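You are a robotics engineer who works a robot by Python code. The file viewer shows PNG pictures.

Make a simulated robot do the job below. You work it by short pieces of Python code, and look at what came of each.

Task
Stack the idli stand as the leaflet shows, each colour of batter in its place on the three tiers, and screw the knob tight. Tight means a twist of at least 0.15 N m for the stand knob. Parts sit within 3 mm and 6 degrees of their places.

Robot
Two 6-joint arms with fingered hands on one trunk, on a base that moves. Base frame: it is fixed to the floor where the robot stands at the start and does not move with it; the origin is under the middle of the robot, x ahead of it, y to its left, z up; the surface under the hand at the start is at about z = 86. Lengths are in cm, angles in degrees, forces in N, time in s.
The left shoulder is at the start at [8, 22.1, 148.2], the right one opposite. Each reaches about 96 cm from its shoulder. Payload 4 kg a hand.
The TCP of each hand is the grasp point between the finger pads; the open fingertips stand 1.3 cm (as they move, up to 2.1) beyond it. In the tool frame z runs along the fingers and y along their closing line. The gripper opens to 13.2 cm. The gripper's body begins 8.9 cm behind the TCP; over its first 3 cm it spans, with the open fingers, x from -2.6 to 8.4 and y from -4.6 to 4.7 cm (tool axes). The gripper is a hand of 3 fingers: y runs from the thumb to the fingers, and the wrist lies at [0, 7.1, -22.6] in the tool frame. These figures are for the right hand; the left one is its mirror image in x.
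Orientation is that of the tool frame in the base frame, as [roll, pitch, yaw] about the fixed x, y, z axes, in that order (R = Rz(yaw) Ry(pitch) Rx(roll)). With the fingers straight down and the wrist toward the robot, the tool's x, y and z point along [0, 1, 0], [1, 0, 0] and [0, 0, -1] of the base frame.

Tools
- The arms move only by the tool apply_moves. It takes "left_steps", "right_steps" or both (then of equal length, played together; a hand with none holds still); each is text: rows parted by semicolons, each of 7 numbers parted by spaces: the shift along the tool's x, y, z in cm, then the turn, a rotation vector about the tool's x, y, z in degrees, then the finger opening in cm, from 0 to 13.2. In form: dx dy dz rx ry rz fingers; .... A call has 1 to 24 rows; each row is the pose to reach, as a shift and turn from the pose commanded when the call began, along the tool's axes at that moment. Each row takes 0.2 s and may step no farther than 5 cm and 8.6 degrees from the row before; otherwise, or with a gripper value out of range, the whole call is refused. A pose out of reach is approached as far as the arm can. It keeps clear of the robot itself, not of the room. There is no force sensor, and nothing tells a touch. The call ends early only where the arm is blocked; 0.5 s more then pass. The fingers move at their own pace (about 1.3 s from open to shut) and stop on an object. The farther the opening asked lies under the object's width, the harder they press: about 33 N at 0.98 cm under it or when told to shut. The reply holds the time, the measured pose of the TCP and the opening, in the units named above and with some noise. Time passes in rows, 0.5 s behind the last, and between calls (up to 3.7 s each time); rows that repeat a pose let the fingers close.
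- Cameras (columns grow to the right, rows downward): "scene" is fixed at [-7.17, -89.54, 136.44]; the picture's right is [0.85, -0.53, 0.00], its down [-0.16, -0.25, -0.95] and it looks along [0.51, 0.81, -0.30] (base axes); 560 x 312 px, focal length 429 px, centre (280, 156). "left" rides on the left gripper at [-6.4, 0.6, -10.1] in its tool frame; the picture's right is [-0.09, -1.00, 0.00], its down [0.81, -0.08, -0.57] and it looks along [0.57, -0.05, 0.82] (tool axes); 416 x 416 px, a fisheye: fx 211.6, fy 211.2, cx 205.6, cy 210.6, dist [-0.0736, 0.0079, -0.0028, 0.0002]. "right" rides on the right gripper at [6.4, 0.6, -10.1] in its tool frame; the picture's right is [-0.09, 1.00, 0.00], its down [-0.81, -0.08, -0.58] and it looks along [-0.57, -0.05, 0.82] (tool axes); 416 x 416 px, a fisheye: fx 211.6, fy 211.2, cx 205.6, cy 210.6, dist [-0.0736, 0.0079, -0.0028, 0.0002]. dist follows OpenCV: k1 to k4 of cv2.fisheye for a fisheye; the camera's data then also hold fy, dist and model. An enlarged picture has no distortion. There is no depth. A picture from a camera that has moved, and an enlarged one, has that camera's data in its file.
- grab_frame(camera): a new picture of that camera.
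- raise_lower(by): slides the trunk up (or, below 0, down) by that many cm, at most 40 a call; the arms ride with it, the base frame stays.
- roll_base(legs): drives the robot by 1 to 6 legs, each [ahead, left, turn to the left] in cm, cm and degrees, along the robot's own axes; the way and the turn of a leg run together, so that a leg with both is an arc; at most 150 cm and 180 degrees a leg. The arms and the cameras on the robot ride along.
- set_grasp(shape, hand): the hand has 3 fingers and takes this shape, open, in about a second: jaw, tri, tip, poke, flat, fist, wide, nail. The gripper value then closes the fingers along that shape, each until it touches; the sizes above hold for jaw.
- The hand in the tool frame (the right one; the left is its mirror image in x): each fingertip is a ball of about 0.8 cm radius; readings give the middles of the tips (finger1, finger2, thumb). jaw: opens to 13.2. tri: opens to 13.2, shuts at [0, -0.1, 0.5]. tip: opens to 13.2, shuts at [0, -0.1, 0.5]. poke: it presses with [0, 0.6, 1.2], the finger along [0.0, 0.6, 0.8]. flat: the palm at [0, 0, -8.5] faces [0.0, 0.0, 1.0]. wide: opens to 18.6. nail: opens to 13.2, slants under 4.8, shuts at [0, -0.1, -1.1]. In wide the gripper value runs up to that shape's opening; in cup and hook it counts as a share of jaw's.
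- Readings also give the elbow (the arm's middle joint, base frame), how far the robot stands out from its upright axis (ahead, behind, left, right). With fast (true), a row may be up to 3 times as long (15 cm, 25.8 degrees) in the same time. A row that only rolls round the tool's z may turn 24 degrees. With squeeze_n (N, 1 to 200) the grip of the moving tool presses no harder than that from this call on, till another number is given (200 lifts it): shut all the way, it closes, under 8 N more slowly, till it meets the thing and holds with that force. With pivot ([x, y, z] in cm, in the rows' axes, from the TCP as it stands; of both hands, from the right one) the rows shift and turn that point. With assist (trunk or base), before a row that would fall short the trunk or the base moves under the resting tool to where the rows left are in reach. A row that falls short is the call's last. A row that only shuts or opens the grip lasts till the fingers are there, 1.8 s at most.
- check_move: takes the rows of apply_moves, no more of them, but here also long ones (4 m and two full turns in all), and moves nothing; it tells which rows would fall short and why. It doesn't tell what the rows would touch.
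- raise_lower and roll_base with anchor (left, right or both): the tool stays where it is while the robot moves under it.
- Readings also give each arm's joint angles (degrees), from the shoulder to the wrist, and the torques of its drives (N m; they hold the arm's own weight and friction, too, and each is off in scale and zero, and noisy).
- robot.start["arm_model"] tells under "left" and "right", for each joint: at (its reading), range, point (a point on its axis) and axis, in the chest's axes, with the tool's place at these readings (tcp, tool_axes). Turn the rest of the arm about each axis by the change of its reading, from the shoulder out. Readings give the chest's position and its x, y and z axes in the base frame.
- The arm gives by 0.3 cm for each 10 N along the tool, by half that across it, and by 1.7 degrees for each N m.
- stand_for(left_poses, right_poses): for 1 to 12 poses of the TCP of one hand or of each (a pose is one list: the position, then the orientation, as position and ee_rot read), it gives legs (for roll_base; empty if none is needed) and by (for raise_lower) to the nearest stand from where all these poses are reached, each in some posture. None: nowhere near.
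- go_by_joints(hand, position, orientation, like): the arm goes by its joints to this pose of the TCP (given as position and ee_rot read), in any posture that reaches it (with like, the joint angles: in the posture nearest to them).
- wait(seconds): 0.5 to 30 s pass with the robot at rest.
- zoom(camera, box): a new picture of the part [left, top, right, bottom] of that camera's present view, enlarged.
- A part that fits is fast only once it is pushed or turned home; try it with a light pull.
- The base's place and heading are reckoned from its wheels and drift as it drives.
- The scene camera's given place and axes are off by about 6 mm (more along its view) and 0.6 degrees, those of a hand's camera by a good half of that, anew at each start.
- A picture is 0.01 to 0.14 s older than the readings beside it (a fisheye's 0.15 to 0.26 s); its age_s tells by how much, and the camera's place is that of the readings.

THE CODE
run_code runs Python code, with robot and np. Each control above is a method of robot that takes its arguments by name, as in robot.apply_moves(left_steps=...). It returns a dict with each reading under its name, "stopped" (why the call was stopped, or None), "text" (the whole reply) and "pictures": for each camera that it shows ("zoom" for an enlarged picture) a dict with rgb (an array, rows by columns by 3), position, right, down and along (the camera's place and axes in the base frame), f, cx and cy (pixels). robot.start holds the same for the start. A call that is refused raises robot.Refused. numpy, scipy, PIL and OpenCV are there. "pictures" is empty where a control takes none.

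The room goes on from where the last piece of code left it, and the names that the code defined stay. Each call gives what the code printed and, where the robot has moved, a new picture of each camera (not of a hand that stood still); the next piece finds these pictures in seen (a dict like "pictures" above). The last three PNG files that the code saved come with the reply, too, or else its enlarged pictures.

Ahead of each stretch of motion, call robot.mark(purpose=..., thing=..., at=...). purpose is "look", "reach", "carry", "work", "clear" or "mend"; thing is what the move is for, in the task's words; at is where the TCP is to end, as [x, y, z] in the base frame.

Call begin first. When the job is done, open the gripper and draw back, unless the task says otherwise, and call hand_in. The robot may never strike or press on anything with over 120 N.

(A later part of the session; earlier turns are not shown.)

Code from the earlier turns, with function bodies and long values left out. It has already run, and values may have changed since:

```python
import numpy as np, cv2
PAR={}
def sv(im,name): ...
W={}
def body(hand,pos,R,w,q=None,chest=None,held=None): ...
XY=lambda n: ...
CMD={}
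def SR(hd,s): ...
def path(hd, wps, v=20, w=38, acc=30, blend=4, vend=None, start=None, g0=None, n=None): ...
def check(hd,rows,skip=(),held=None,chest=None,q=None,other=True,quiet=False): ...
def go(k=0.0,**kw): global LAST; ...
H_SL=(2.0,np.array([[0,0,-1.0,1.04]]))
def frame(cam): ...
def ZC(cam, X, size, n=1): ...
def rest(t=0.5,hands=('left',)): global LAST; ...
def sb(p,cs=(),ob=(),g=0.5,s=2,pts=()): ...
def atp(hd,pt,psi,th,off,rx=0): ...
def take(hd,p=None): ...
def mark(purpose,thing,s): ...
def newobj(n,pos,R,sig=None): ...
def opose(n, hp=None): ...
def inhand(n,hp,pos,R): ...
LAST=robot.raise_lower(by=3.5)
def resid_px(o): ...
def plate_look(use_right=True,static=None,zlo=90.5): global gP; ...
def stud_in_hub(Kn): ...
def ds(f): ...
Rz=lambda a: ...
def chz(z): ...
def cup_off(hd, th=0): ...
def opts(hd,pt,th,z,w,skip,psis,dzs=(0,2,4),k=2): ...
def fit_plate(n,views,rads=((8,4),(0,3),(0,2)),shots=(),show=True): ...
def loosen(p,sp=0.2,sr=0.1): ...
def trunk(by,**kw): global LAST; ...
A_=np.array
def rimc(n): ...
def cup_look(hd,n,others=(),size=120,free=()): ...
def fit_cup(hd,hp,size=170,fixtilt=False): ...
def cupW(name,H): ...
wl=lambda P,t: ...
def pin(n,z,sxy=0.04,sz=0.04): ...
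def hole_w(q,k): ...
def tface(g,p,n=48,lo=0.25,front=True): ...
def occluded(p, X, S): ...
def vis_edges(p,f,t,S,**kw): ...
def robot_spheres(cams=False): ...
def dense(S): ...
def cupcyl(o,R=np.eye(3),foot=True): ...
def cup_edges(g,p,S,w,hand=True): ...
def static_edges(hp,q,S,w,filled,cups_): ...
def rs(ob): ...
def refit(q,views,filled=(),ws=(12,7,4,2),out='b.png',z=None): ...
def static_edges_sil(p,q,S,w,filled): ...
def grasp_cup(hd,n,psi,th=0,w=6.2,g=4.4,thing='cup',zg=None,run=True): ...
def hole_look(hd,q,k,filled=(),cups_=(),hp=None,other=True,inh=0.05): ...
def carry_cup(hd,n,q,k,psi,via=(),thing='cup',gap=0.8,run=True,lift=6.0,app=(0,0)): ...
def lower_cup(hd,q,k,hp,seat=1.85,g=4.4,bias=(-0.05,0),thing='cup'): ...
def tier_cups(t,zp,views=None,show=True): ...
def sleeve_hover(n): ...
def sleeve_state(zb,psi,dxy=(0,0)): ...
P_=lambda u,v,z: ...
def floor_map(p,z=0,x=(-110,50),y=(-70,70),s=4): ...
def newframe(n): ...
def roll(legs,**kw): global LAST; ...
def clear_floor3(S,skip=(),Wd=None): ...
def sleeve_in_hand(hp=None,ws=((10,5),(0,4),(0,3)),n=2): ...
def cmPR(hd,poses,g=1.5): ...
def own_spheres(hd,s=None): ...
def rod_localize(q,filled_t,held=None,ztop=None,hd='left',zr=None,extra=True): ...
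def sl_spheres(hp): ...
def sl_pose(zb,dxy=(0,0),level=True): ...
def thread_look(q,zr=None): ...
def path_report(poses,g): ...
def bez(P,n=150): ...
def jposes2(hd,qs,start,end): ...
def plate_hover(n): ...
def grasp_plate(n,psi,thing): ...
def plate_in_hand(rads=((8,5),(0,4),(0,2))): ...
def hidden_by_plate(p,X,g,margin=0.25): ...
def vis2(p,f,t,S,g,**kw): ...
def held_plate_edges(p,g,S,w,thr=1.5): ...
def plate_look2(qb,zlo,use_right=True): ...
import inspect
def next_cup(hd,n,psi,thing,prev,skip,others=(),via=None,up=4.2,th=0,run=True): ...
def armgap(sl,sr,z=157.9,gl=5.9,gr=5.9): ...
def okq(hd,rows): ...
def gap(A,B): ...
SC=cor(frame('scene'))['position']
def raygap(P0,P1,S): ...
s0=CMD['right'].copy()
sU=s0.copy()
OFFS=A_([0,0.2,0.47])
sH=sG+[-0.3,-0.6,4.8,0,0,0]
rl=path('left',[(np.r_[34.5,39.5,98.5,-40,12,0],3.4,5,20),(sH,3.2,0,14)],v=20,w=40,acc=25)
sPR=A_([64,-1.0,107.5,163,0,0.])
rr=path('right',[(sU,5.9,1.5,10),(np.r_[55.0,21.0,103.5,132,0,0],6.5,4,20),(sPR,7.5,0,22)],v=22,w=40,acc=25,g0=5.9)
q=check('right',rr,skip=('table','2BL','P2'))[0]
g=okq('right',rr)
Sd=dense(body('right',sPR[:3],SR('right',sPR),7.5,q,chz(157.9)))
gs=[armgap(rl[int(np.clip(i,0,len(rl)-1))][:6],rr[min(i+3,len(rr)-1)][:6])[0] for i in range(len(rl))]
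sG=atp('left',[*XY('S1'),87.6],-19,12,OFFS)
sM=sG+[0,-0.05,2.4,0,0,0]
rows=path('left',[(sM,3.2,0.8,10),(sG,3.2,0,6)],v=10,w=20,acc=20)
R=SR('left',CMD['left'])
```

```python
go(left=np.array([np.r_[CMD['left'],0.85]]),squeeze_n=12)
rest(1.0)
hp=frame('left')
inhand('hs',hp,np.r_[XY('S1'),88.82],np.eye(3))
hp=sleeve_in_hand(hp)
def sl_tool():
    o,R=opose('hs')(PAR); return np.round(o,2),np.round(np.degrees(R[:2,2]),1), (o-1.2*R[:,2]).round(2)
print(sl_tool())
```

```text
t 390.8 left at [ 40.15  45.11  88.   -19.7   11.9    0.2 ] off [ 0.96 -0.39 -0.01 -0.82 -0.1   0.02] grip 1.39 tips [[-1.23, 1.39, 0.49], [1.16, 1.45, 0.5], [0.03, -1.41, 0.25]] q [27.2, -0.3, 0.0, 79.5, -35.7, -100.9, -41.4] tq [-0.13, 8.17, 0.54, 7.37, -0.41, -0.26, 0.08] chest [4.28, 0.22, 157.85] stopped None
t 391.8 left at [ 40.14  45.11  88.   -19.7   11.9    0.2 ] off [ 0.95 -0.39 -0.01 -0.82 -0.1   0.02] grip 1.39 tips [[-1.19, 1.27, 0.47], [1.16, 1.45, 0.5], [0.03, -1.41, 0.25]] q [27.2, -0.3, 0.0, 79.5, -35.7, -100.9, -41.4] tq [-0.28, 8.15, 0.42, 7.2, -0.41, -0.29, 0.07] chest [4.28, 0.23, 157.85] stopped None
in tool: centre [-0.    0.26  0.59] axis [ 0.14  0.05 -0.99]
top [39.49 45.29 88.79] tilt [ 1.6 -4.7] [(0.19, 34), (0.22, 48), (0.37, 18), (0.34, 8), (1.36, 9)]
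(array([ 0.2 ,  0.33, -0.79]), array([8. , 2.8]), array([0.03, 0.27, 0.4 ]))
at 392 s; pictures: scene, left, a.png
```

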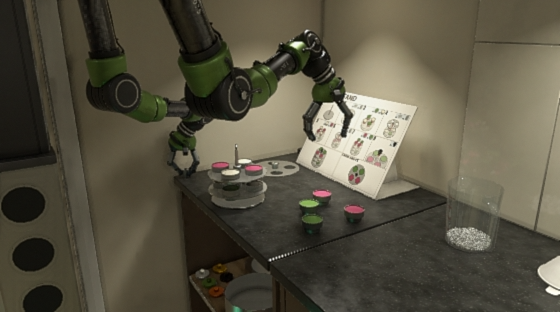

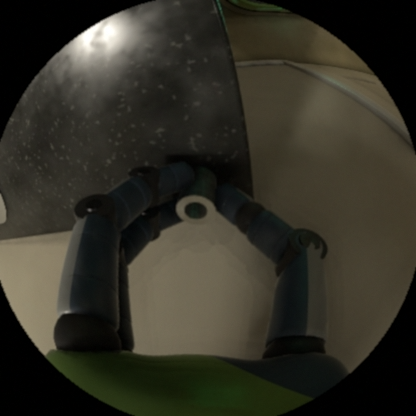

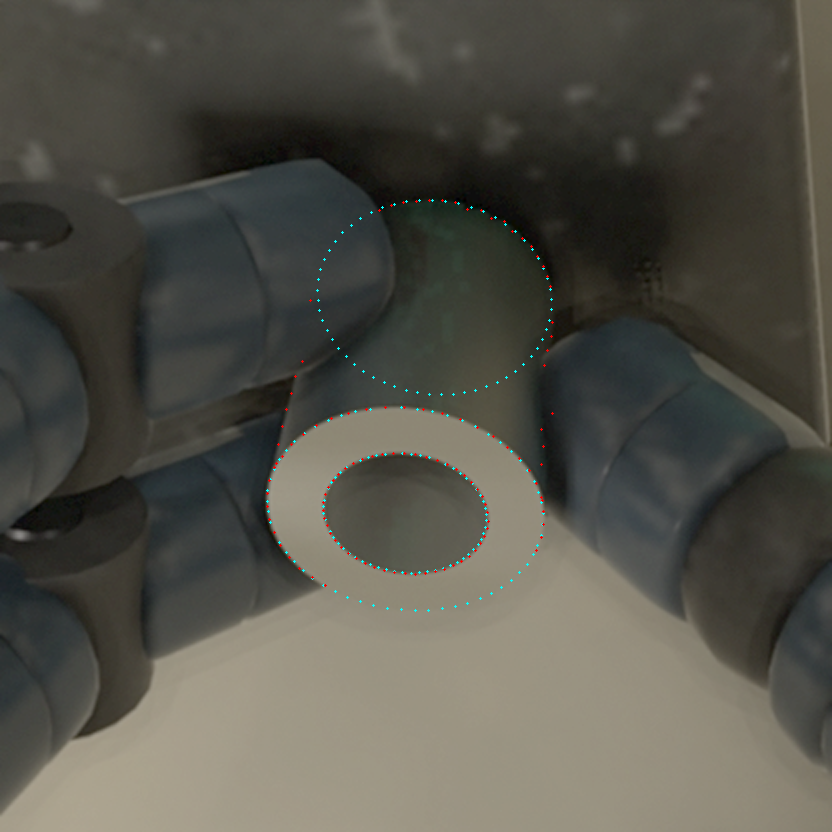

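```python
s0=CMD['left'].copy()
sA=s0+[0.15,-0.15,0.6,0,0,0]
sB=A_([46.5,38.0,88.55,-48,5,0.])
rows=path('left',[(sA,0.85,0.5,3),(sB,0.85,0,8)],v=8,w=22,acc=12)
a=check('left',rows,skip=('S1',),held=H_SL); print(okq('left',rows))
mark('carry','third sleeve',np.r_[45.9,18.6,99.0])
go(left=rows); rest(1.0)
hp=sleeve_in_hand(); print(sl_tool())
```

```text
left 11 rows; ik err 0.01; joint margin 13.1 (1.0, 'j6') dq/row 2 q [ 14.   3.  77. -37. -97. -59.] [('table', (0.63, 0.0)), ('lwall', (1.26, 0.0)), ('held-lwall', (1.96, 0.0)), ('P2', (5.25, 10.0)), ('2FL', (5.83, 10.0))]
True
t 394.5 left at [ 47.32  37.68  88.38 -48.9    5.    -0.3 ] off [ 0.82 -0.32 -0.17 -0.9   0.   -0.3 ] grip 1.31 tips [[-1.19, 1.27, 0.47], [1.16, 1.45, 0.5], [0.02, -1.46, 0.43]] q [14.2, 3.0, 0.0, 77.3, -36.9, -96.1, -59.0] tq [-0.28, 10.05, 0.63, 7.41, -0.37, -0.12, -0.02] chest [4.31, 0.21, 157.85] stopped None
t 395.5 left at [ 47.32  37.69  88.38 -48.9    5.    -0.3 ] off [ 0.82 -0.31 -0.17 -0.9   0.   -0.3 ] grip 1.26 tips [[-1.19, 1.27, 0.47], [1.16, 1.45, 0.5], [0.02, -1.46, 0.43]] q [14.2, 3.0, 0.0, 77.4, -36.8, -96.1, -59.0] tq [-0.04, 9.37, 0.46, 7.4, -0.41, -0.2, 0.04] chest [4.31, 0.21, 157.85] stopped None
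in tool: centre [-0.02  0.23  0.59] axis [ 0.13  0.03 -0.99]
top [46.6  37.86 89.31] tilt [2.7 1. ] [(0.35, 45), (0.39, 48), (0.27, 19), (0.3, 8), (1.26, 10)]
(array([ 0.17,  0.26, -0.79]), array([7.7, 1.5]), array([0.01, 0.23, 0.39]))
at 395 s; pictures: scene, left, a.png
```

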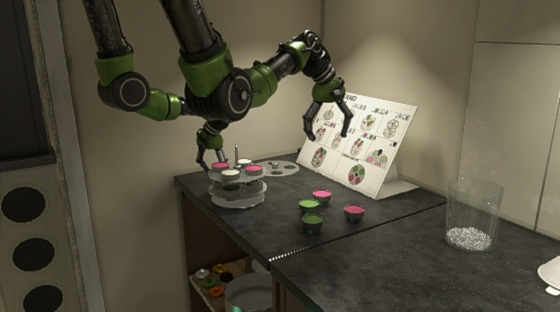

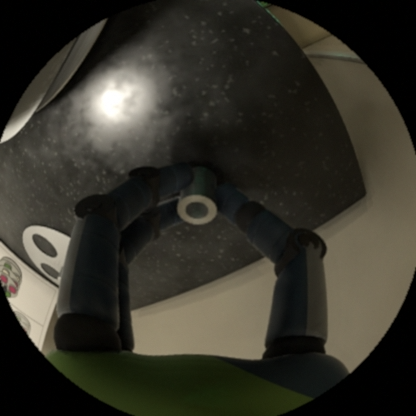

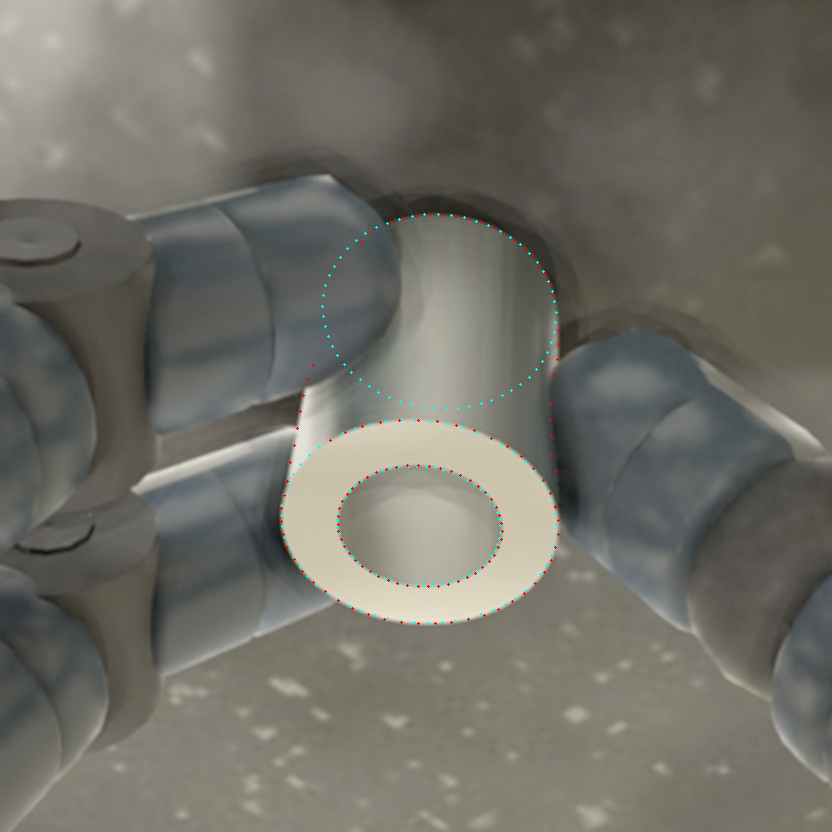

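```python
for i in range(2):
    rest(2.5)
    hp=sleeve_in_hand(); print(sl_tool())
```

```text
t 398.0 left at [ 47.32  37.69  88.38 -48.9    5.    -0.3 ] off [ 0.82 -0.31 -0.17 -0.9   0.   -0.3 ] grip 1.26 tips [[-1.19, 1.27, 0.47], [1.16, 1.45, 0.5], [0.02, -1.46, 0.43]] q [14.2, 3.0, 0.0, 77.4, -36.8, -96.1, -59.0] tq [-0.02, 9.61, 0.53, 7.67, -0.4, -0.21, 0.06] chest [4.31, 0.21, 157.85] stopped None
in tool: centre [-0.01  0.23  0.61] axis [ 0.13  0.02 -0.99]
top [46.61 37.86 89.29] tilt [2.7 1.1] [(0.42, 45), (0.42, 48), (0.34, 20), (0.31, 8), (1.36, 10)]
(array([ 0.18,  0.27, -0.77]), array([7.7, 1.4]), array([0.02, 0.24, 0.41]))
t 400.5 left at [ 47.32  37.69  88.38 -48.9    5.    -0.3 ] off [ 0.82 -0.31 -0.17 -0.9   0.   -0.3 ] grip 1.26 tips [[-1.19, 1.27, 0.47], [1.16, 1.45, 0.5], [0.02, -1.46, 0.43]] q [14.2, 3.0, 0.0, 77.4, -36.8, -96.1, -59.0] tq [-0.27, 9.83, 0.73, 7.53, -0.38, -0.25, 0.07] chest [4.31, 0.21, 157.85] stopped None
in tool: centre [-0.01  0.23  0.61] axis [ 0.14  0.03 -0.99]
top [46.62 37.86 89.29] tilt [2.7 1.1] [(0.49, 45), (0.47, 48), (0.39, 20), (0.41, 8), (1.81, 10)]
(array([ 0.18,  0.27, -0.78]), array([7.8, 1.5]), array([0.02, 0.23, 0.41]))
at 400 s; pictures: scene, a.png
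```

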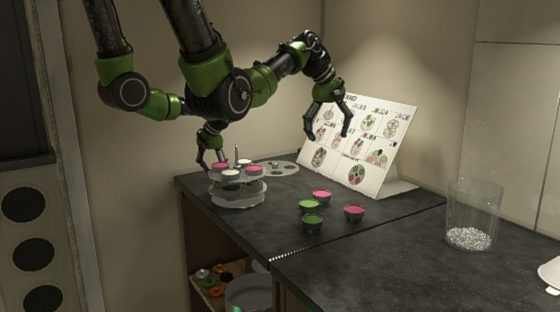

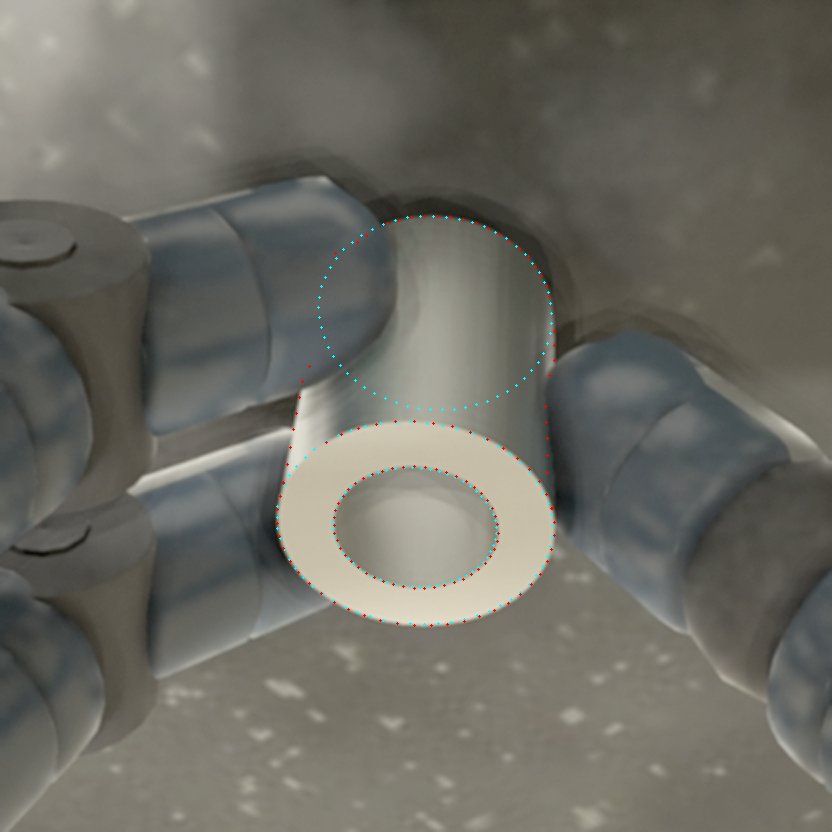

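```python
take('left',hp)
sT=sleeve_state(103.7,-108); print(sT.round(2))
s0=CMD['left'].copy()
wps=[(np.r_[47.0,35.5,97.0,-80,sT[4],sT[5]],0.85,6,11),(np.r_[46.4,27.0,107.3,-102,sT[4],sT[5]],0.85,5,11),(sT+[0,0.5,1.0,0,0,0],0.85,0.8,7),(sT,0.85,0,4)]
rows=path('left',wps,v=11,w=22,acc=12)
a=check('left',rows,skip=('S1','table'),held=H_SL); print(okq('left',rows))
print(np.round(rows[:,:6],1))
for zb in (101,96.7):
    s=sleeve_state(zb,-108); check('left',np.array([np.r_[s,0.85]]*2),skip=('S1','table'),q=a[0])
```

```text
left true [ 46.36  37.98  88.5  -48.06   5.04  -0.42] true-cmd [-0.14 -0.02 -0.05 -0.06  0.04 -0.42]
[  45.92   18.86  105.69 -108.      7.77   -1.47]
left 23 rows; ik err 0.01; joint margin 15.7 (20.0, 'j6') dq/row 4 q [-17. -11. 121. -39. -99. -99.] [('held-rod', (-0.15, 22.0)), ('rod', (1.79, 22.0)), ('P2', (3.93, 4.5)), ('held-P2', (5.69, 10.5)), ('lwall', (5.78, 0.0))]
True
[[  46.4   37.9   88.7  -48.7    5.1   -0.4]
 [  46.4   37.8   89.1  -50.2    5.2   -0.5]
 [  46.5   37.6   89.7  -52.6    5.4   -0.6]
 [  46.5   37.4   90.6  -55.9    5.7   -0.7]
 [  46.6   37.1   91.7  -60.     6.1   -0.8]
 [  46.7   36.7   92.8  -64.2    6.4   -1. ]
 [  46.8   36.4   93.9  -68.4    6.8   -1.1]
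 [  46.8   36.    95.1  -72.6    7.1   -1.2]
 [  46.9   35.3   96.4  -76.8    7.4   -1.3]
 [  46.9   34.4   97.9  -81.     7.6   -1.4]
 [  46.8   33.3   99.6  -85.2    7.7   -1.5]
 [  46.8   32.   101.2  -89.     7.8   -1.5]
 [  46.7   30.7  102.9  -92.5    7.8   -1.5]
 [  46.6   29.3  104.4  -95.9    7.8   -1.5]
 [  46.5   27.8  105.7  -99.     7.8   -1.5]
 [  46.4   26.3  106.5 -101.5    7.8   -1.5]
 [  46.3   24.8  106.9 -103.5    7.8   -1.5]
 [  46.2   23.3  107.  -104.9    7.8   -1.5]
 [  46.1   22.   106.9 -105.9    7.8   -1.5]
 [  46.    20.7  106.8 -107.     7.8   -1.5]
 [  45.9   19.5  106.5 -107.8    7.8   -1.5]
 [  45.9   19.   106.  -108.     7.8   -1.5]
 [  45.9   18.9  105.7 -108.     7.8   -1.5]]
left 2 rows; ik err 0.00; joint margin 19.9 (0.0, 'j6') dq/row 0 q [-17. -12. 117. -38. -95. -96.] [('rod', (0.39, 1.0)), ('P2', (4.98, 1.0)), ('2FR', (5.26, 1.0)), ('2BL', (5.34, 0.0)), ('2FL', (5.54, 1.0))]
left 2 rows; ik err 0.01; joint margin 25.6 (0.0, 'j6') dq/row 0 q [-17. -12. 110. -38. -89. -91.] [('rod', (0.19, 1.0)), ('P2', (0.72, 0.0)), ('2FR', (1.19, 0.0)), ('2BL', (1.33, 0.0)), ('2BR', (1.46, 0.0))]
at 400 s; pictures: scene
```

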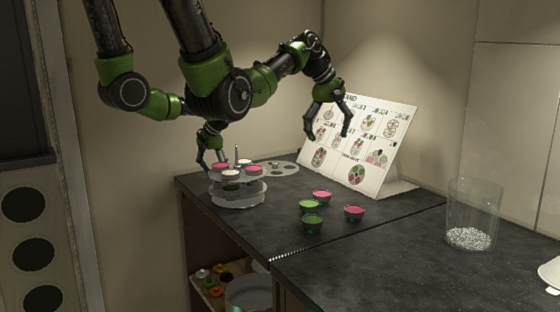

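```python
sT=sleeve_state(103.9,-108)
wps=[(np.r_[47.0,35.5,97.0,-80,sT[4],sT[5]],0.85,6,11),(np.r_[46.4,27.0,107.5,-102,sT[4],sT[5]],0.85,5,11),(sT+[0,0.5,1.0,0,0,0],0.85,0.8,7),(sT,0.85,0,4)]
rows=path('left',wps,v=11,w=22,acc=12); rows[:,6]=0.85
go(left=rows); rest()
del W['S1']
hp=frame('left')
print(LAST['left_grip_width'])
ps=ZC('scene',np.r_[XY('R'),103.0],56); z=ZC('left',CMD['left'][:3]+[0,0,-1],130)
sv(np.hstack([sb(z,[],[],0.6,1)[:312] if False else z['rgb'][52:364],ps['rgb']]),'a.png')
```

```text
t 406.1 left at [  46.69   18.43  105.8  -108.5     7.7    -1.5 ] off [ 0.77 -0.43 -0.09 -0.5  -0.07 -0.03] grip 1.25 tips [[-1.19, 1.27, 0.47], [1.27, 1.31, 0.5], [0.06, -1.5, 0.37]] q [-16.0, -10.2, 0.0, 120.3, -38.8, -98.7, -98.9] tq [0.36, 5.43, 0.57, 8.45, -0.31, 0.24, 0.01] chest [4.3, 0.27, 157.83] stopped None
t 406.6 left at [  46.68   18.45  105.8  -108.5     7.7    -1.5 ] off [ 0.76 -0.41 -0.09 -0.5  -0.07 -0.03] grip 1.25 tips [[-1.19, 1.27, 0.47], [1.27, 1.31, 0.5], [0.06, -1.5, 0.37]] q [-16.0, -10.2, 0.0, 120.3, -38.9, -98.7, -98.9] tq [-0.32, 5.71, 0.47, 8.14, -0.42, 0.17, 0.04] chest [4.3, 0.27, 157.83] stopped None
1.25
at 407 s; pictures: scene, left, a.png
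```

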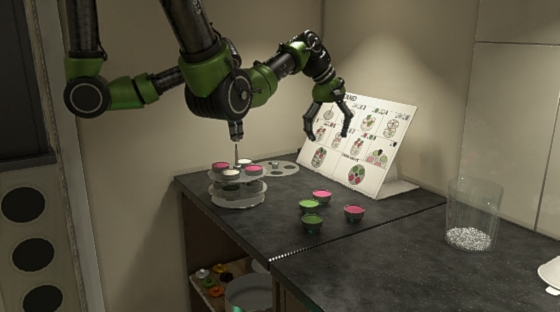

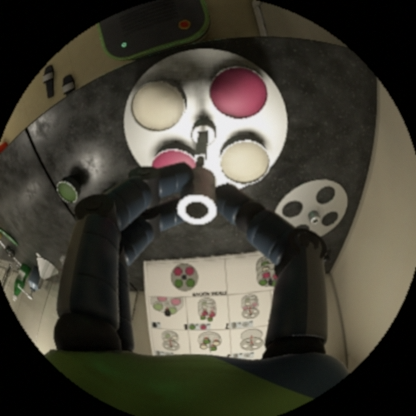

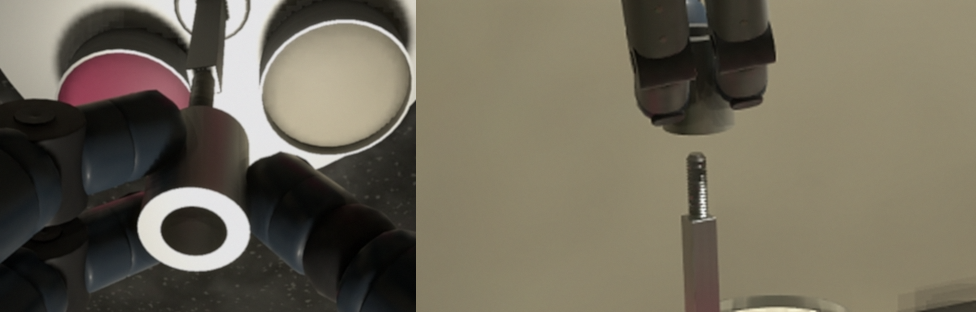

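```python
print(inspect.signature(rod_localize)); print(ds(rod_localize)); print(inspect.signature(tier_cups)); print(ds(tier_cups)); print(ds(sl_spheres) if callable(sl_spheres) else sl_spheres)
```

```text
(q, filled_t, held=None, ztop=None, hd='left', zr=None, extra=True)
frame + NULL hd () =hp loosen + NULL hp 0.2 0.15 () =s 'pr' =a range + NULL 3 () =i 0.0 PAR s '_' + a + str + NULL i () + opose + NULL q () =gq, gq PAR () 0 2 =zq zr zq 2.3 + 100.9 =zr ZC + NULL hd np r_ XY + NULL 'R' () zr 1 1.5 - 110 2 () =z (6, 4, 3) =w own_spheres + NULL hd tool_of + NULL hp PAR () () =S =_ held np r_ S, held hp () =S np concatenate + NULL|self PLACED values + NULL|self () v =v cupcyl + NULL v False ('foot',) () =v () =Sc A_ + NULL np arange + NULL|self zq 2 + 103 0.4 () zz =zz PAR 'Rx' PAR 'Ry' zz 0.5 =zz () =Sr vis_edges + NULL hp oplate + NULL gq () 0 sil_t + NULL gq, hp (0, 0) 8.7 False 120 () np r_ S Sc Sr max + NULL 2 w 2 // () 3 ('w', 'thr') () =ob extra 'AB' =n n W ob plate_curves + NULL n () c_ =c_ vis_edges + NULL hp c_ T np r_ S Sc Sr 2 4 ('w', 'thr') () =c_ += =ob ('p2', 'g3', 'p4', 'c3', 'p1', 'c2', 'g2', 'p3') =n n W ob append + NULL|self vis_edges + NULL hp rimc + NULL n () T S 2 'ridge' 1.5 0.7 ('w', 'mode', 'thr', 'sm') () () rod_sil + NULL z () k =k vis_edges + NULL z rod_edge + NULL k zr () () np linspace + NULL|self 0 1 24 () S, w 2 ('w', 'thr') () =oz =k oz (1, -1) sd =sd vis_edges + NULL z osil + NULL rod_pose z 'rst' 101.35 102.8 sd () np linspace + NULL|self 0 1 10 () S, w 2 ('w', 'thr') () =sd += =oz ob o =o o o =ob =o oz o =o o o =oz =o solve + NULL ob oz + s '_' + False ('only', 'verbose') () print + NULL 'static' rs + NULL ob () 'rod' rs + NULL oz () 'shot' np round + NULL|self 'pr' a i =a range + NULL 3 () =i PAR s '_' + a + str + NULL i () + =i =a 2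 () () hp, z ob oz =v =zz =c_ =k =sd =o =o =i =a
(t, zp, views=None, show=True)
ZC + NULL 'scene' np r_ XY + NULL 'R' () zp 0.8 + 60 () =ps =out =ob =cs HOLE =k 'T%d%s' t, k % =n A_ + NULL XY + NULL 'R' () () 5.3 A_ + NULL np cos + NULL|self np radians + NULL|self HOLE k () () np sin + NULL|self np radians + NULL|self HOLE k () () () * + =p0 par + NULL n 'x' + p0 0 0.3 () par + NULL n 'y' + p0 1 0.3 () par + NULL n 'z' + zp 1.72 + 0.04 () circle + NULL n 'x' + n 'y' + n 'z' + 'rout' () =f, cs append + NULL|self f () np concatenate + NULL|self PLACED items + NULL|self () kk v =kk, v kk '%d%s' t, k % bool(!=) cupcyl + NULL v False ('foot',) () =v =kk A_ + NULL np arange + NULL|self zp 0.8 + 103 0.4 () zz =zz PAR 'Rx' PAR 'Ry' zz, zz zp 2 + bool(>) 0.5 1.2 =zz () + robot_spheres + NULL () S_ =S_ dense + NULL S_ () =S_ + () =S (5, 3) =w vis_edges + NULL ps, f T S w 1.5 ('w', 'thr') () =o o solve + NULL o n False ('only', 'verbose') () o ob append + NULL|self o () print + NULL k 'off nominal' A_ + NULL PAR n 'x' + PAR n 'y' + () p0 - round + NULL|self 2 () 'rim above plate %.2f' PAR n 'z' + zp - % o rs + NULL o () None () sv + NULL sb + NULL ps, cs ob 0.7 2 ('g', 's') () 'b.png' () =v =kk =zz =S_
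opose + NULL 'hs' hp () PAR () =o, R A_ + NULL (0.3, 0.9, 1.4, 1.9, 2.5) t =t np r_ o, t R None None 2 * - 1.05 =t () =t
at 407 s; pictures: none, as the robot has not moved
```

```python
newobj('q2',[45.93,18.62,94.56],Rz(41.6)); pin('q2',94.56)
hp=thread_look('q2')
take('left',hp); print(sl_tool())
```

```text
static [(0.3, 82), (0.29, 29), (0.27, 13), (0.3, 48), (0.21, 48), (0.3, 42), (0.12, 33)] rod [(0.06, 24), (0.38, 24)] shot [ 0.02  0.03  0.11 -0.03  0.2  -0.01]
in tool: centre [0.04 0.24 0.7 ] axis [ 0.13  0.03 -0.99]
scene [(1.3, 20), (0.52, 19), (0.14, 4)] [(0.11, 12), (0.09, 11)] rod [45.94 18.66] shot [ 0.14 -0.04  0.04 -0.11  0.05 -0.02]
sleeve bottom - rod [  0.12   0.05 103.85] tilt [-0.1  0.6]
left true [  46.04   19.01  105.89 -107.73    7.85   -1.62] true-cmd [ 0.12  0.15  0.    0.27  0.08 -0.15]
(array([ 0.2 ,  0.27, -0.72]), array([7.6, 1. ]), array([0.04, 0.25, 0.47]))
at 407 s; pictures: a.png, b.png
```

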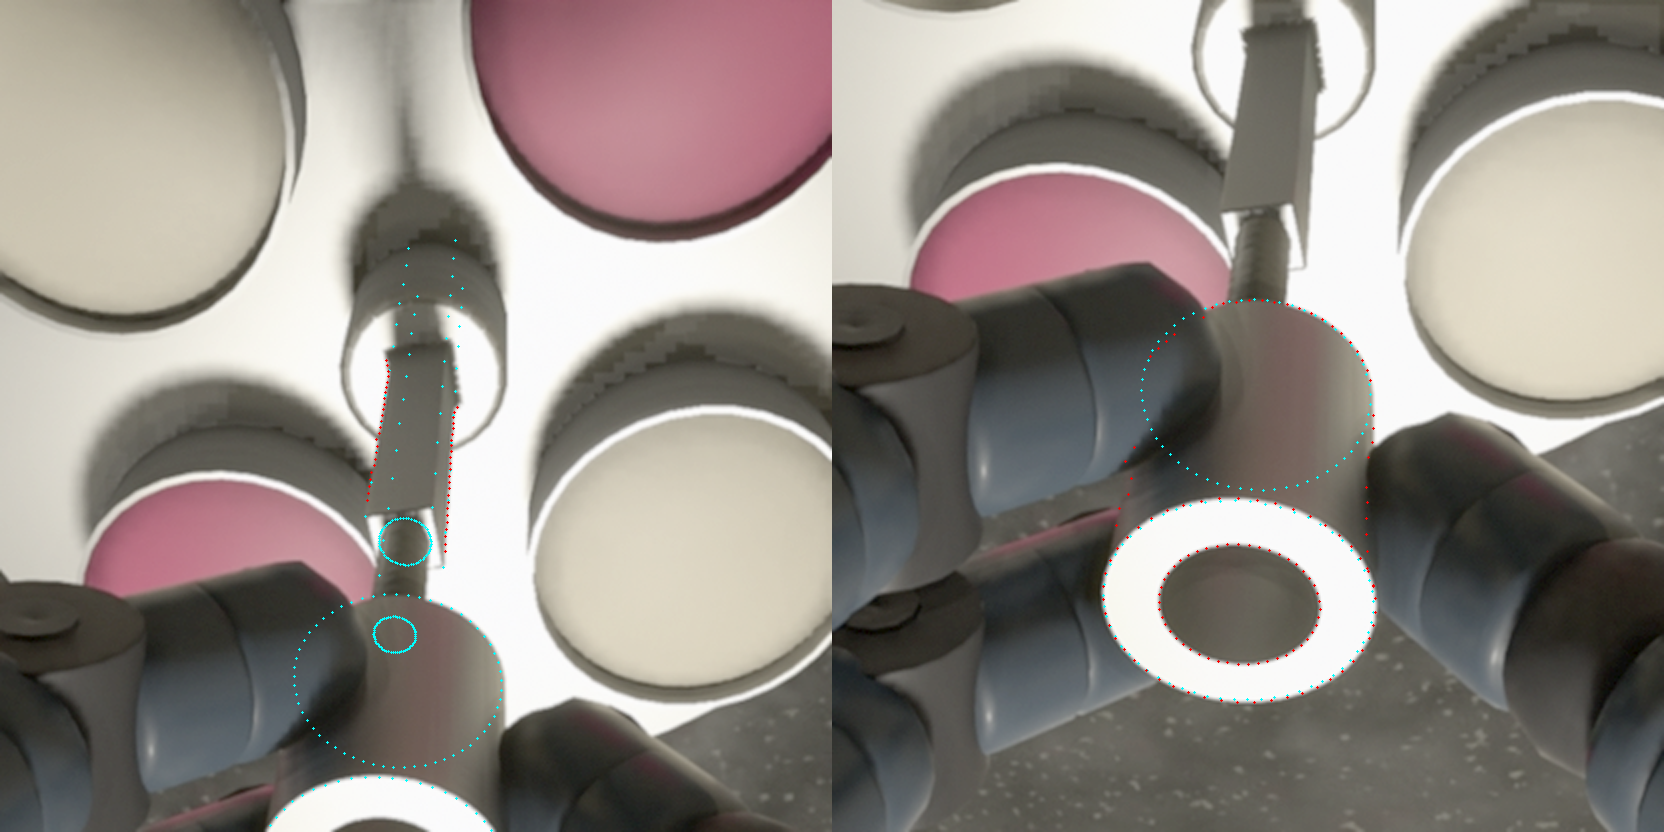

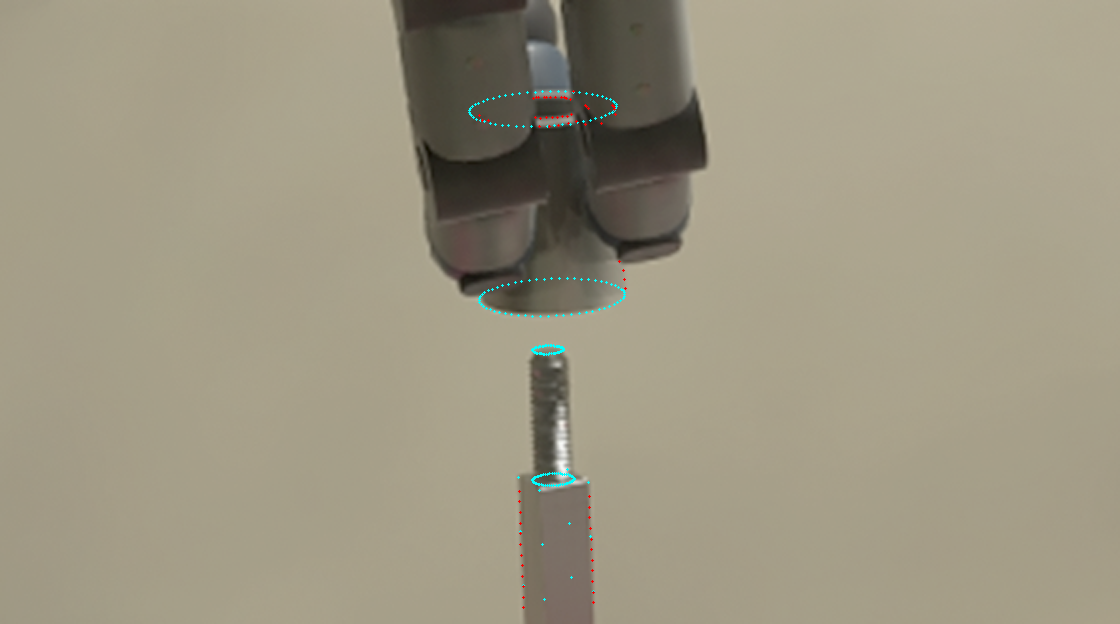

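```python
s1=sleeve_state(103.3,-108); s2=sleeve_state(101.5,-108)
print(CMD['left'].round(2),s1.round(2))
rows=path('left',[(s1,0.85,0.2,2),(s2,0.85,0,3)],v=3,w=8,acc=8); rows[:,6]=0.85
go(left=rows); rest()
hp=thread_look('q2'); take('left',hp); print(sl_tool())
```

```text
[  46.04   19.01  105.89 -107.73    7.85   -1.62] [  45.92   18.94  105.34 -108.      7.6    -1.02]
t 408.3 left at [  46.48   18.42  103.71 -109.2     7.2    -0.9 ] off [ 0.56 -0.52  0.17 -1.2  -0.4   0.12] grip 1.25 tips [[-1.19, 1.27, 0.47], [1.27, 1.31, 0.5], [0.06, -1.5, 0.37]] q [-16.7, -10.9, 0.0, 117.0, -39.3, -95.9, -96.7] tq [0.03, 5.17, 0.55, 7.88, -0.38, 0.25, 0.1] chest [4.3, 0.27, 157.83] stopped None
t 408.8 left at [  46.47   18.42  103.67 -109.2     7.2    -0.9 ] off [ 0.55 -0.52  0.13 -1.2  -0.4   0.12] grip 1.25 tips [[-1.19, 1.27, 0.47], [1.27, 1.31, 0.5], [0.06, -1.5, 0.37]] q [-16.7, -11.0, 0.0, 116.9, -39.3, -95.8, -96.6] tq [-0.09, 5.74, 0.46, 8.26, -0.39, 0.15, 0.03] chest [4.3, 0.27, 157.83] stopped None
static [(0.12, 74), (0.23, 27), (0.27, 48), (0.25, 48), (0.27, 29), (0.15, 26)] rod [] shot [ 0.15  0.02  0.06 -0.07  0.14 -0.03]
in tool: centre [0.02 0.24 0.67] axis [ 0.13  0.02 -0.99]
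scene [(0.54, 16), (0.19, 17), (1.5, 4)] [(0.15, 12), (0.19, 15)] rod [45.91 18.61] shot [ 0.23 -0.16 -0.05 -0.37  0.01 -0.07]
sleeve bottom - rod [ -0.04   0.08 101.53] tilt [-0.4 -0.2]
left true [  45.86   18.95  103.55 -108.33    7.55   -0.92] true-cmd [-0.05  0.02  0.   -0.33 -0.05  0.1 ]
(array([ 0.18,  0.27, -0.75]), array([7.2, 1.2]), array([0.03, 0.25, 0.44]))
at 409 s; pictures: scene, left, a.png, b.png
```

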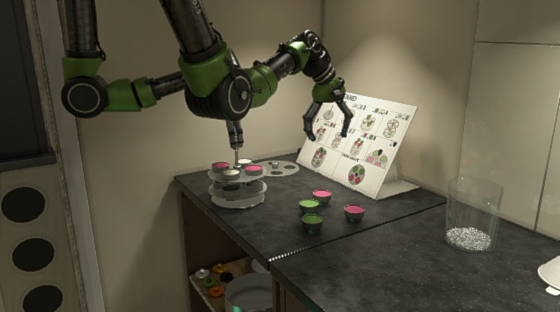

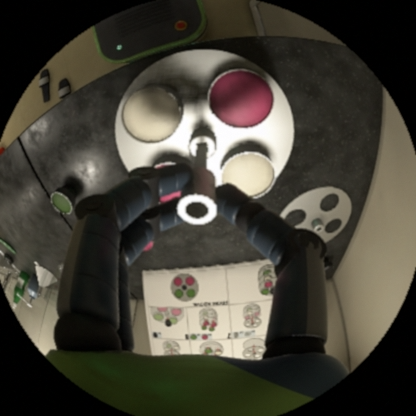

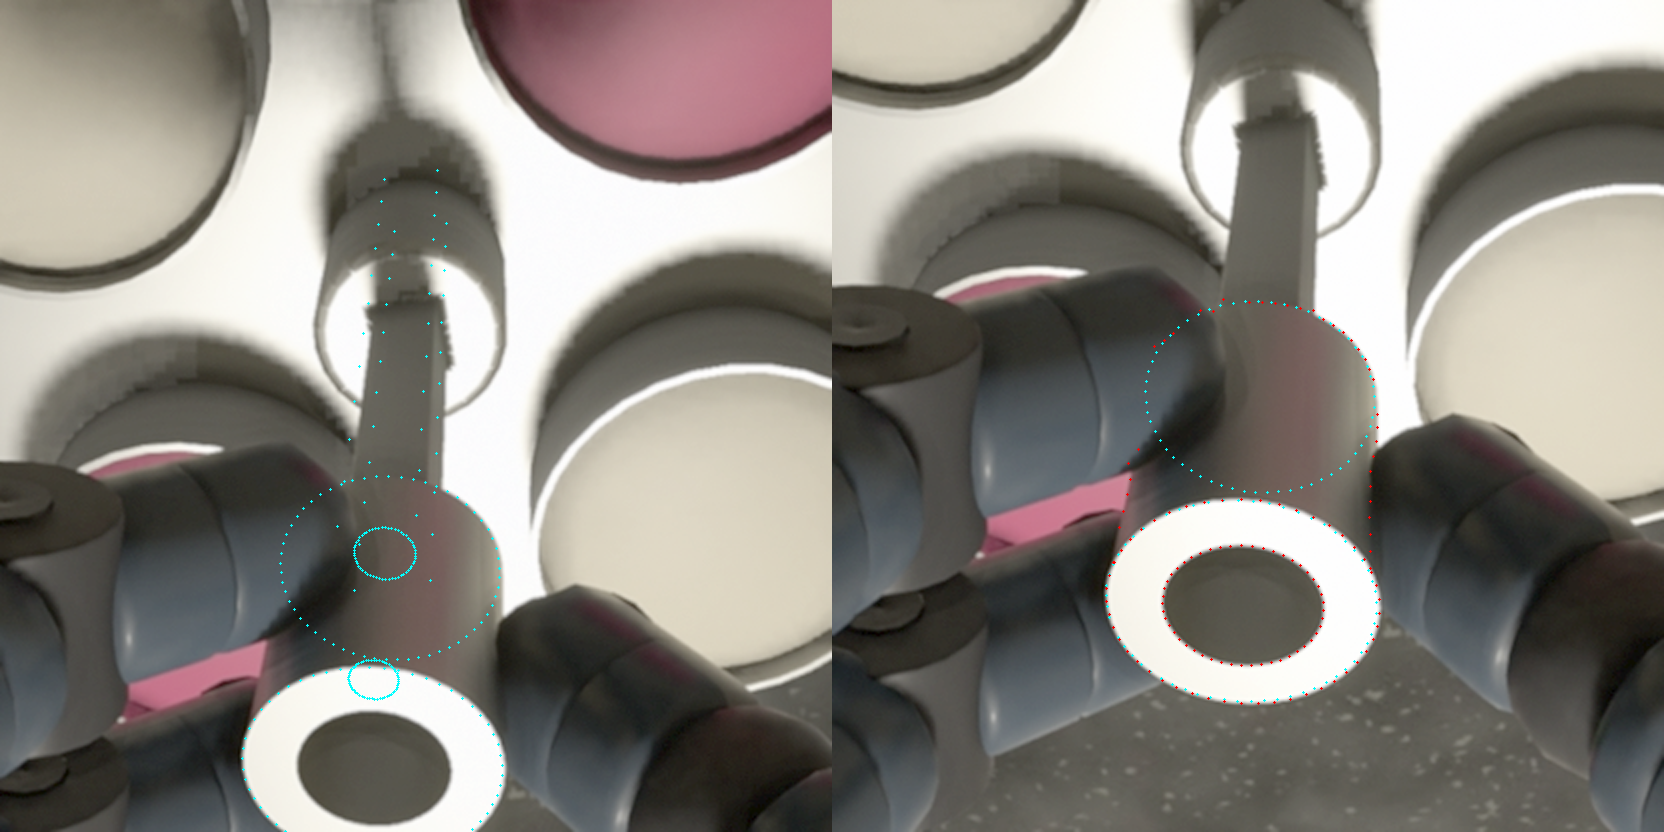

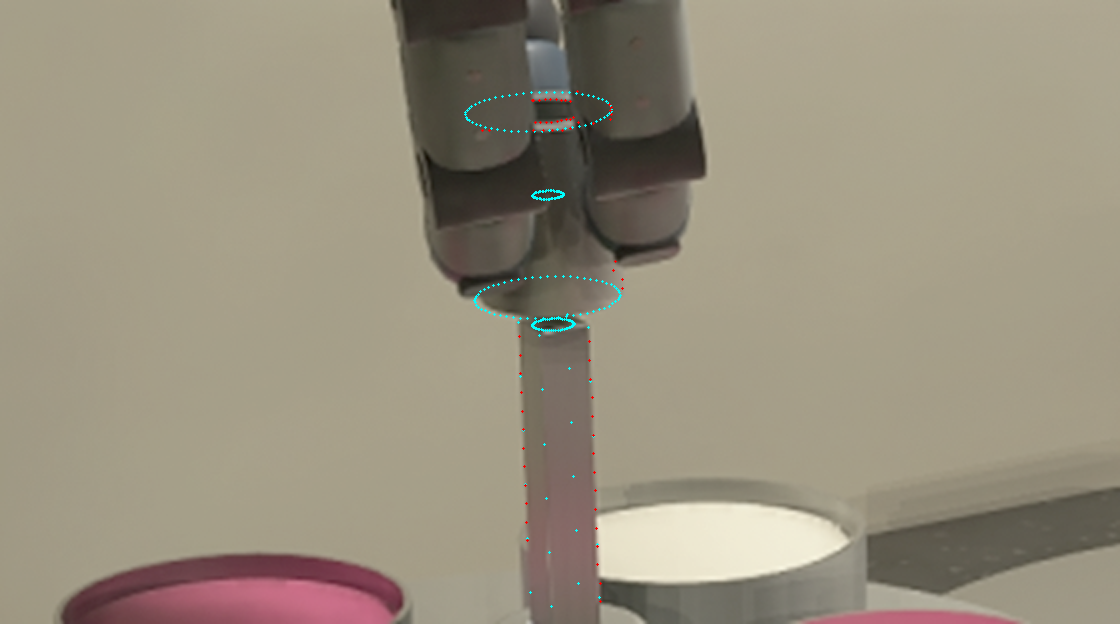

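```python
hp=thread_look('q2',zr=(96.7,99.0)); take('left',hp); print(sl_tool())
```

```text
static [(0.21, 77), (0.29, 27), (0.26, 48), (0.22, 48), (0.27, 29), (0.15, 26)] rod [(0.11, 24), (0.23, 23)] shot [ 0.08  0.    0.05 -0.09  0.21 -0.02]
in tool: centre [0.03 0.24 0.68] axis [ 0.13  0.02 -0.99]
scene [(1.46, 20), (0.75, 18), (1.52, 4)] [(0.15, 13), (0.17, 15)] rod [45.94 18.66] shot [ 0.22 -0.17 -0.05 -0.4  -0.01 -0.1 ]
sleeve bottom - rod [ -0.07   0.01 101.52] tilt [-0.2  0.1]
left true [  45.86   18.94  103.54 -108.32    7.58   -0.95] true-cmd [-0.01 -0.01 -0.01  0.01  0.03 -0.03]
(array([ 0.18,  0.27, -0.75]), array([7.3, 0.9]), array([0.03, 0.25, 0.44]))
at 409 s; pictures: a.png, b.png
```

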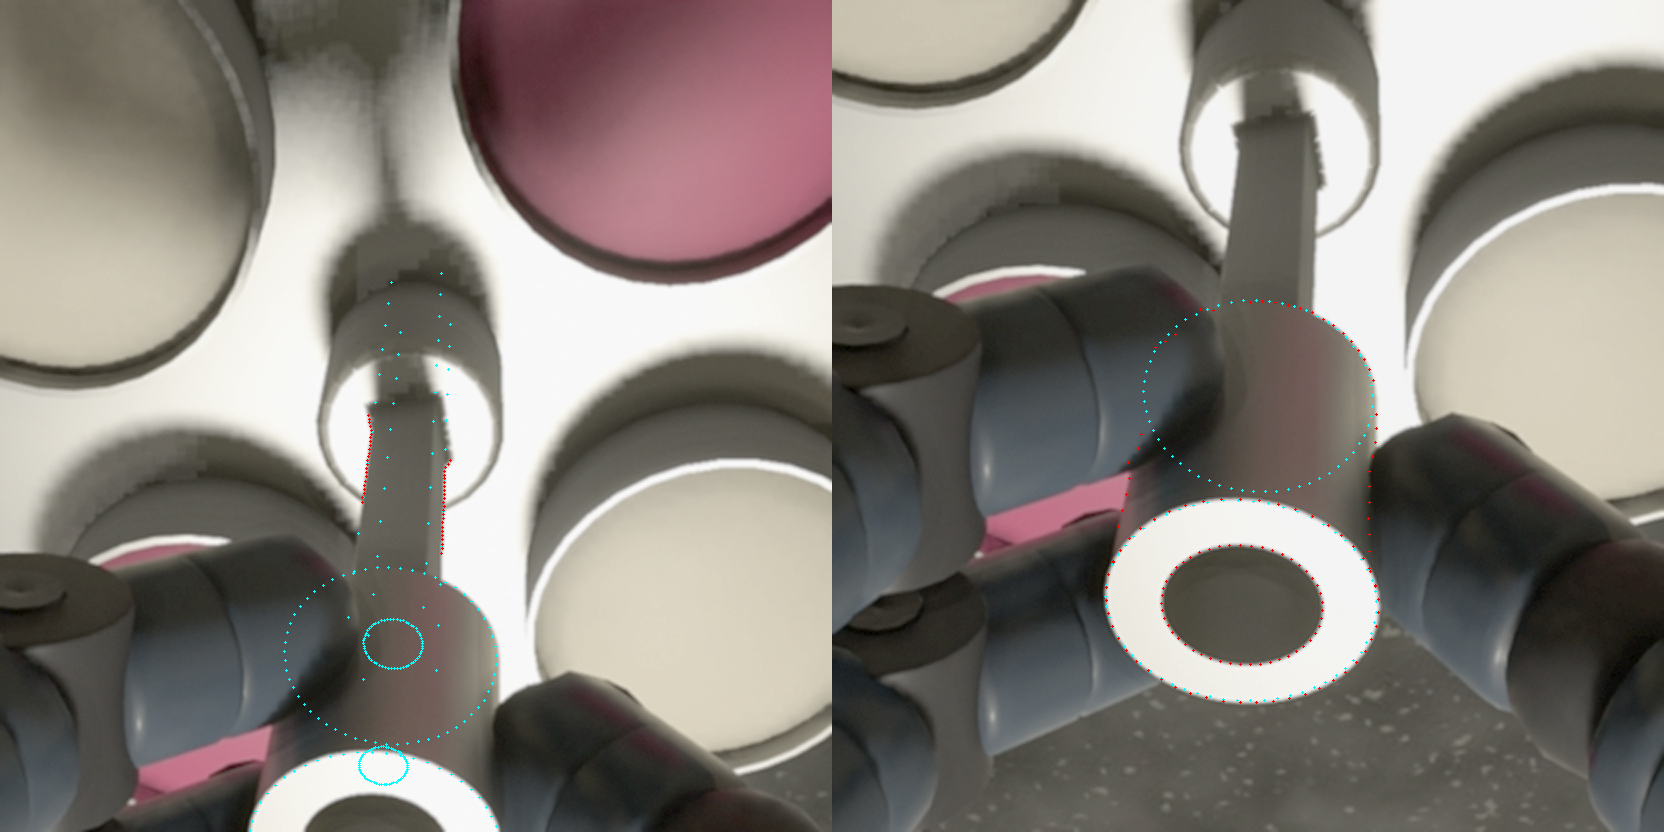

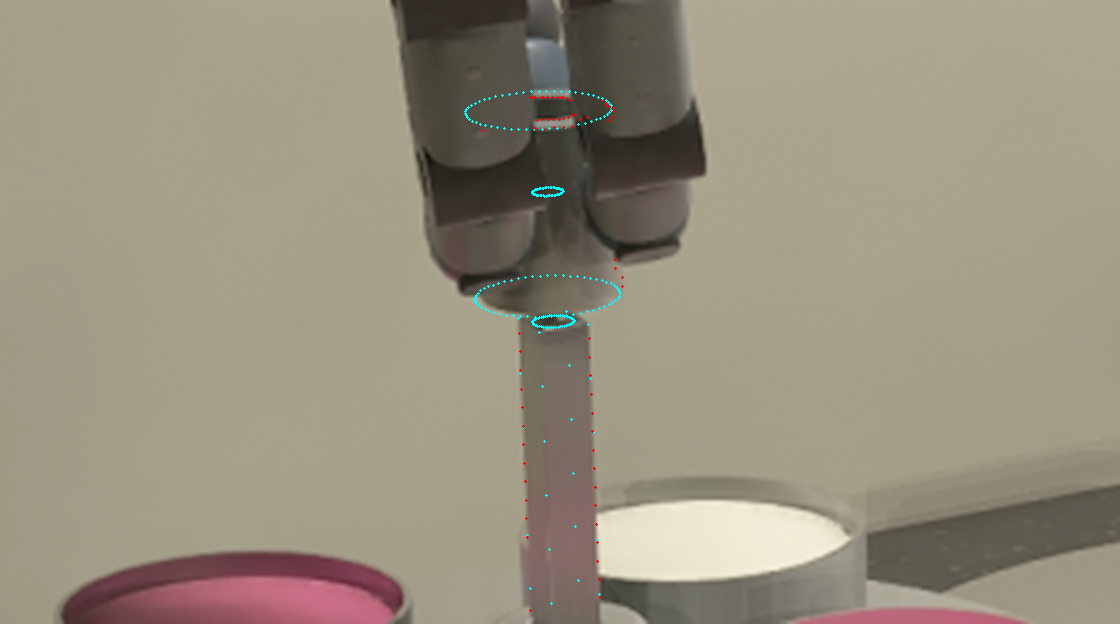

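```python
s1=sleeve_state(101.3,-108.3); s2=sleeve_state(100.0,-108.3)
for s in (s1,s2): s[4:]=CMD['left'][4:]; s[:2]=CMD['left'][:2]+[0.06,-0.01]
rows=path('left',[(s1,0.85,0.1,1.5),(s2,0.85,0,2.5)],v=2.5,w=8,acc=8); rows[:,6]=0.85
go(left=rows); rest()
hp=thread_look('q2',zr=(96.7,97.8)); take('left',hp); print(sl_tool())
```

```text
t 410.2 left at [  46.46   18.4   102.02 -109.1     7.2    -0.9 ] off [ 0.54 -0.53  0.   -0.8  -0.38  0.05] grip 1.25 tips [[-1.19, 1.27, 0.47], [1.27, 1.31, 0.5], [-0.04, -1.53, 0.43]] q [-16.6, -11.3, 0.0, 114.7, -39.2, -93.8, -95.1] tq [-0.29, 5.09, 0.5, 7.84, -0.45, 0.23, 0.1] chest [4.3, 0.28, 157.83] stopped None
t 410.7 left at [  46.46   18.4   102.   -109.2     7.2    -0.9 ] off [ 0.54 -0.53 -0.02 -0.9  -0.38  0.05] grip 1.25 tips [[-1.19, 1.27, 0.47], [1.27, 1.31, 0.5], [-0.04, -1.53, 0.43]] q [-16.6, -11.3, 0.0, 114.7, -39.2, -93.8, -95.1] tq [-0.13, 5.58, 0.51, 8.17, -0.43, 0.15, 0.05] chest [4.3, 0.27, 157.83] stopped None
static [(1.11, 53), (0.41, 26), (0.21, 42), (0.19, 48), (0.53, 24), (0.22, 26)] rod [(1.4, 9)] shot [-0.22  0.31 -0.1   0.47  0.48  0.07]
in tool: centre [0.03 0.24 0.67] axis [ 0.13  0.02 -0.99]
scene [(1.46, 16), (0.62, 17)] [(0.25, 12), (0.11, 13)] rod [45.97 18.74] shot [-0.11  0.33  0.01  0.5   0.39  0.02]
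sleeve bottom - rod [  0.12  -0.33 100.12] tilt [ 0.8 -0.5]
left true [  46.08   18.68  102.19 -108.14    6.71   -0.61] true-cmd [ 0.16 -0.26  0.17  0.16 -0.87  0.34]
(array([ 0.23,  0.26, -0.69]), array([7.6, 0.8]), array([0.07, 0.24, 0.5 ]))
at 411 s; pictures: scene, left, a.png, b.png
```

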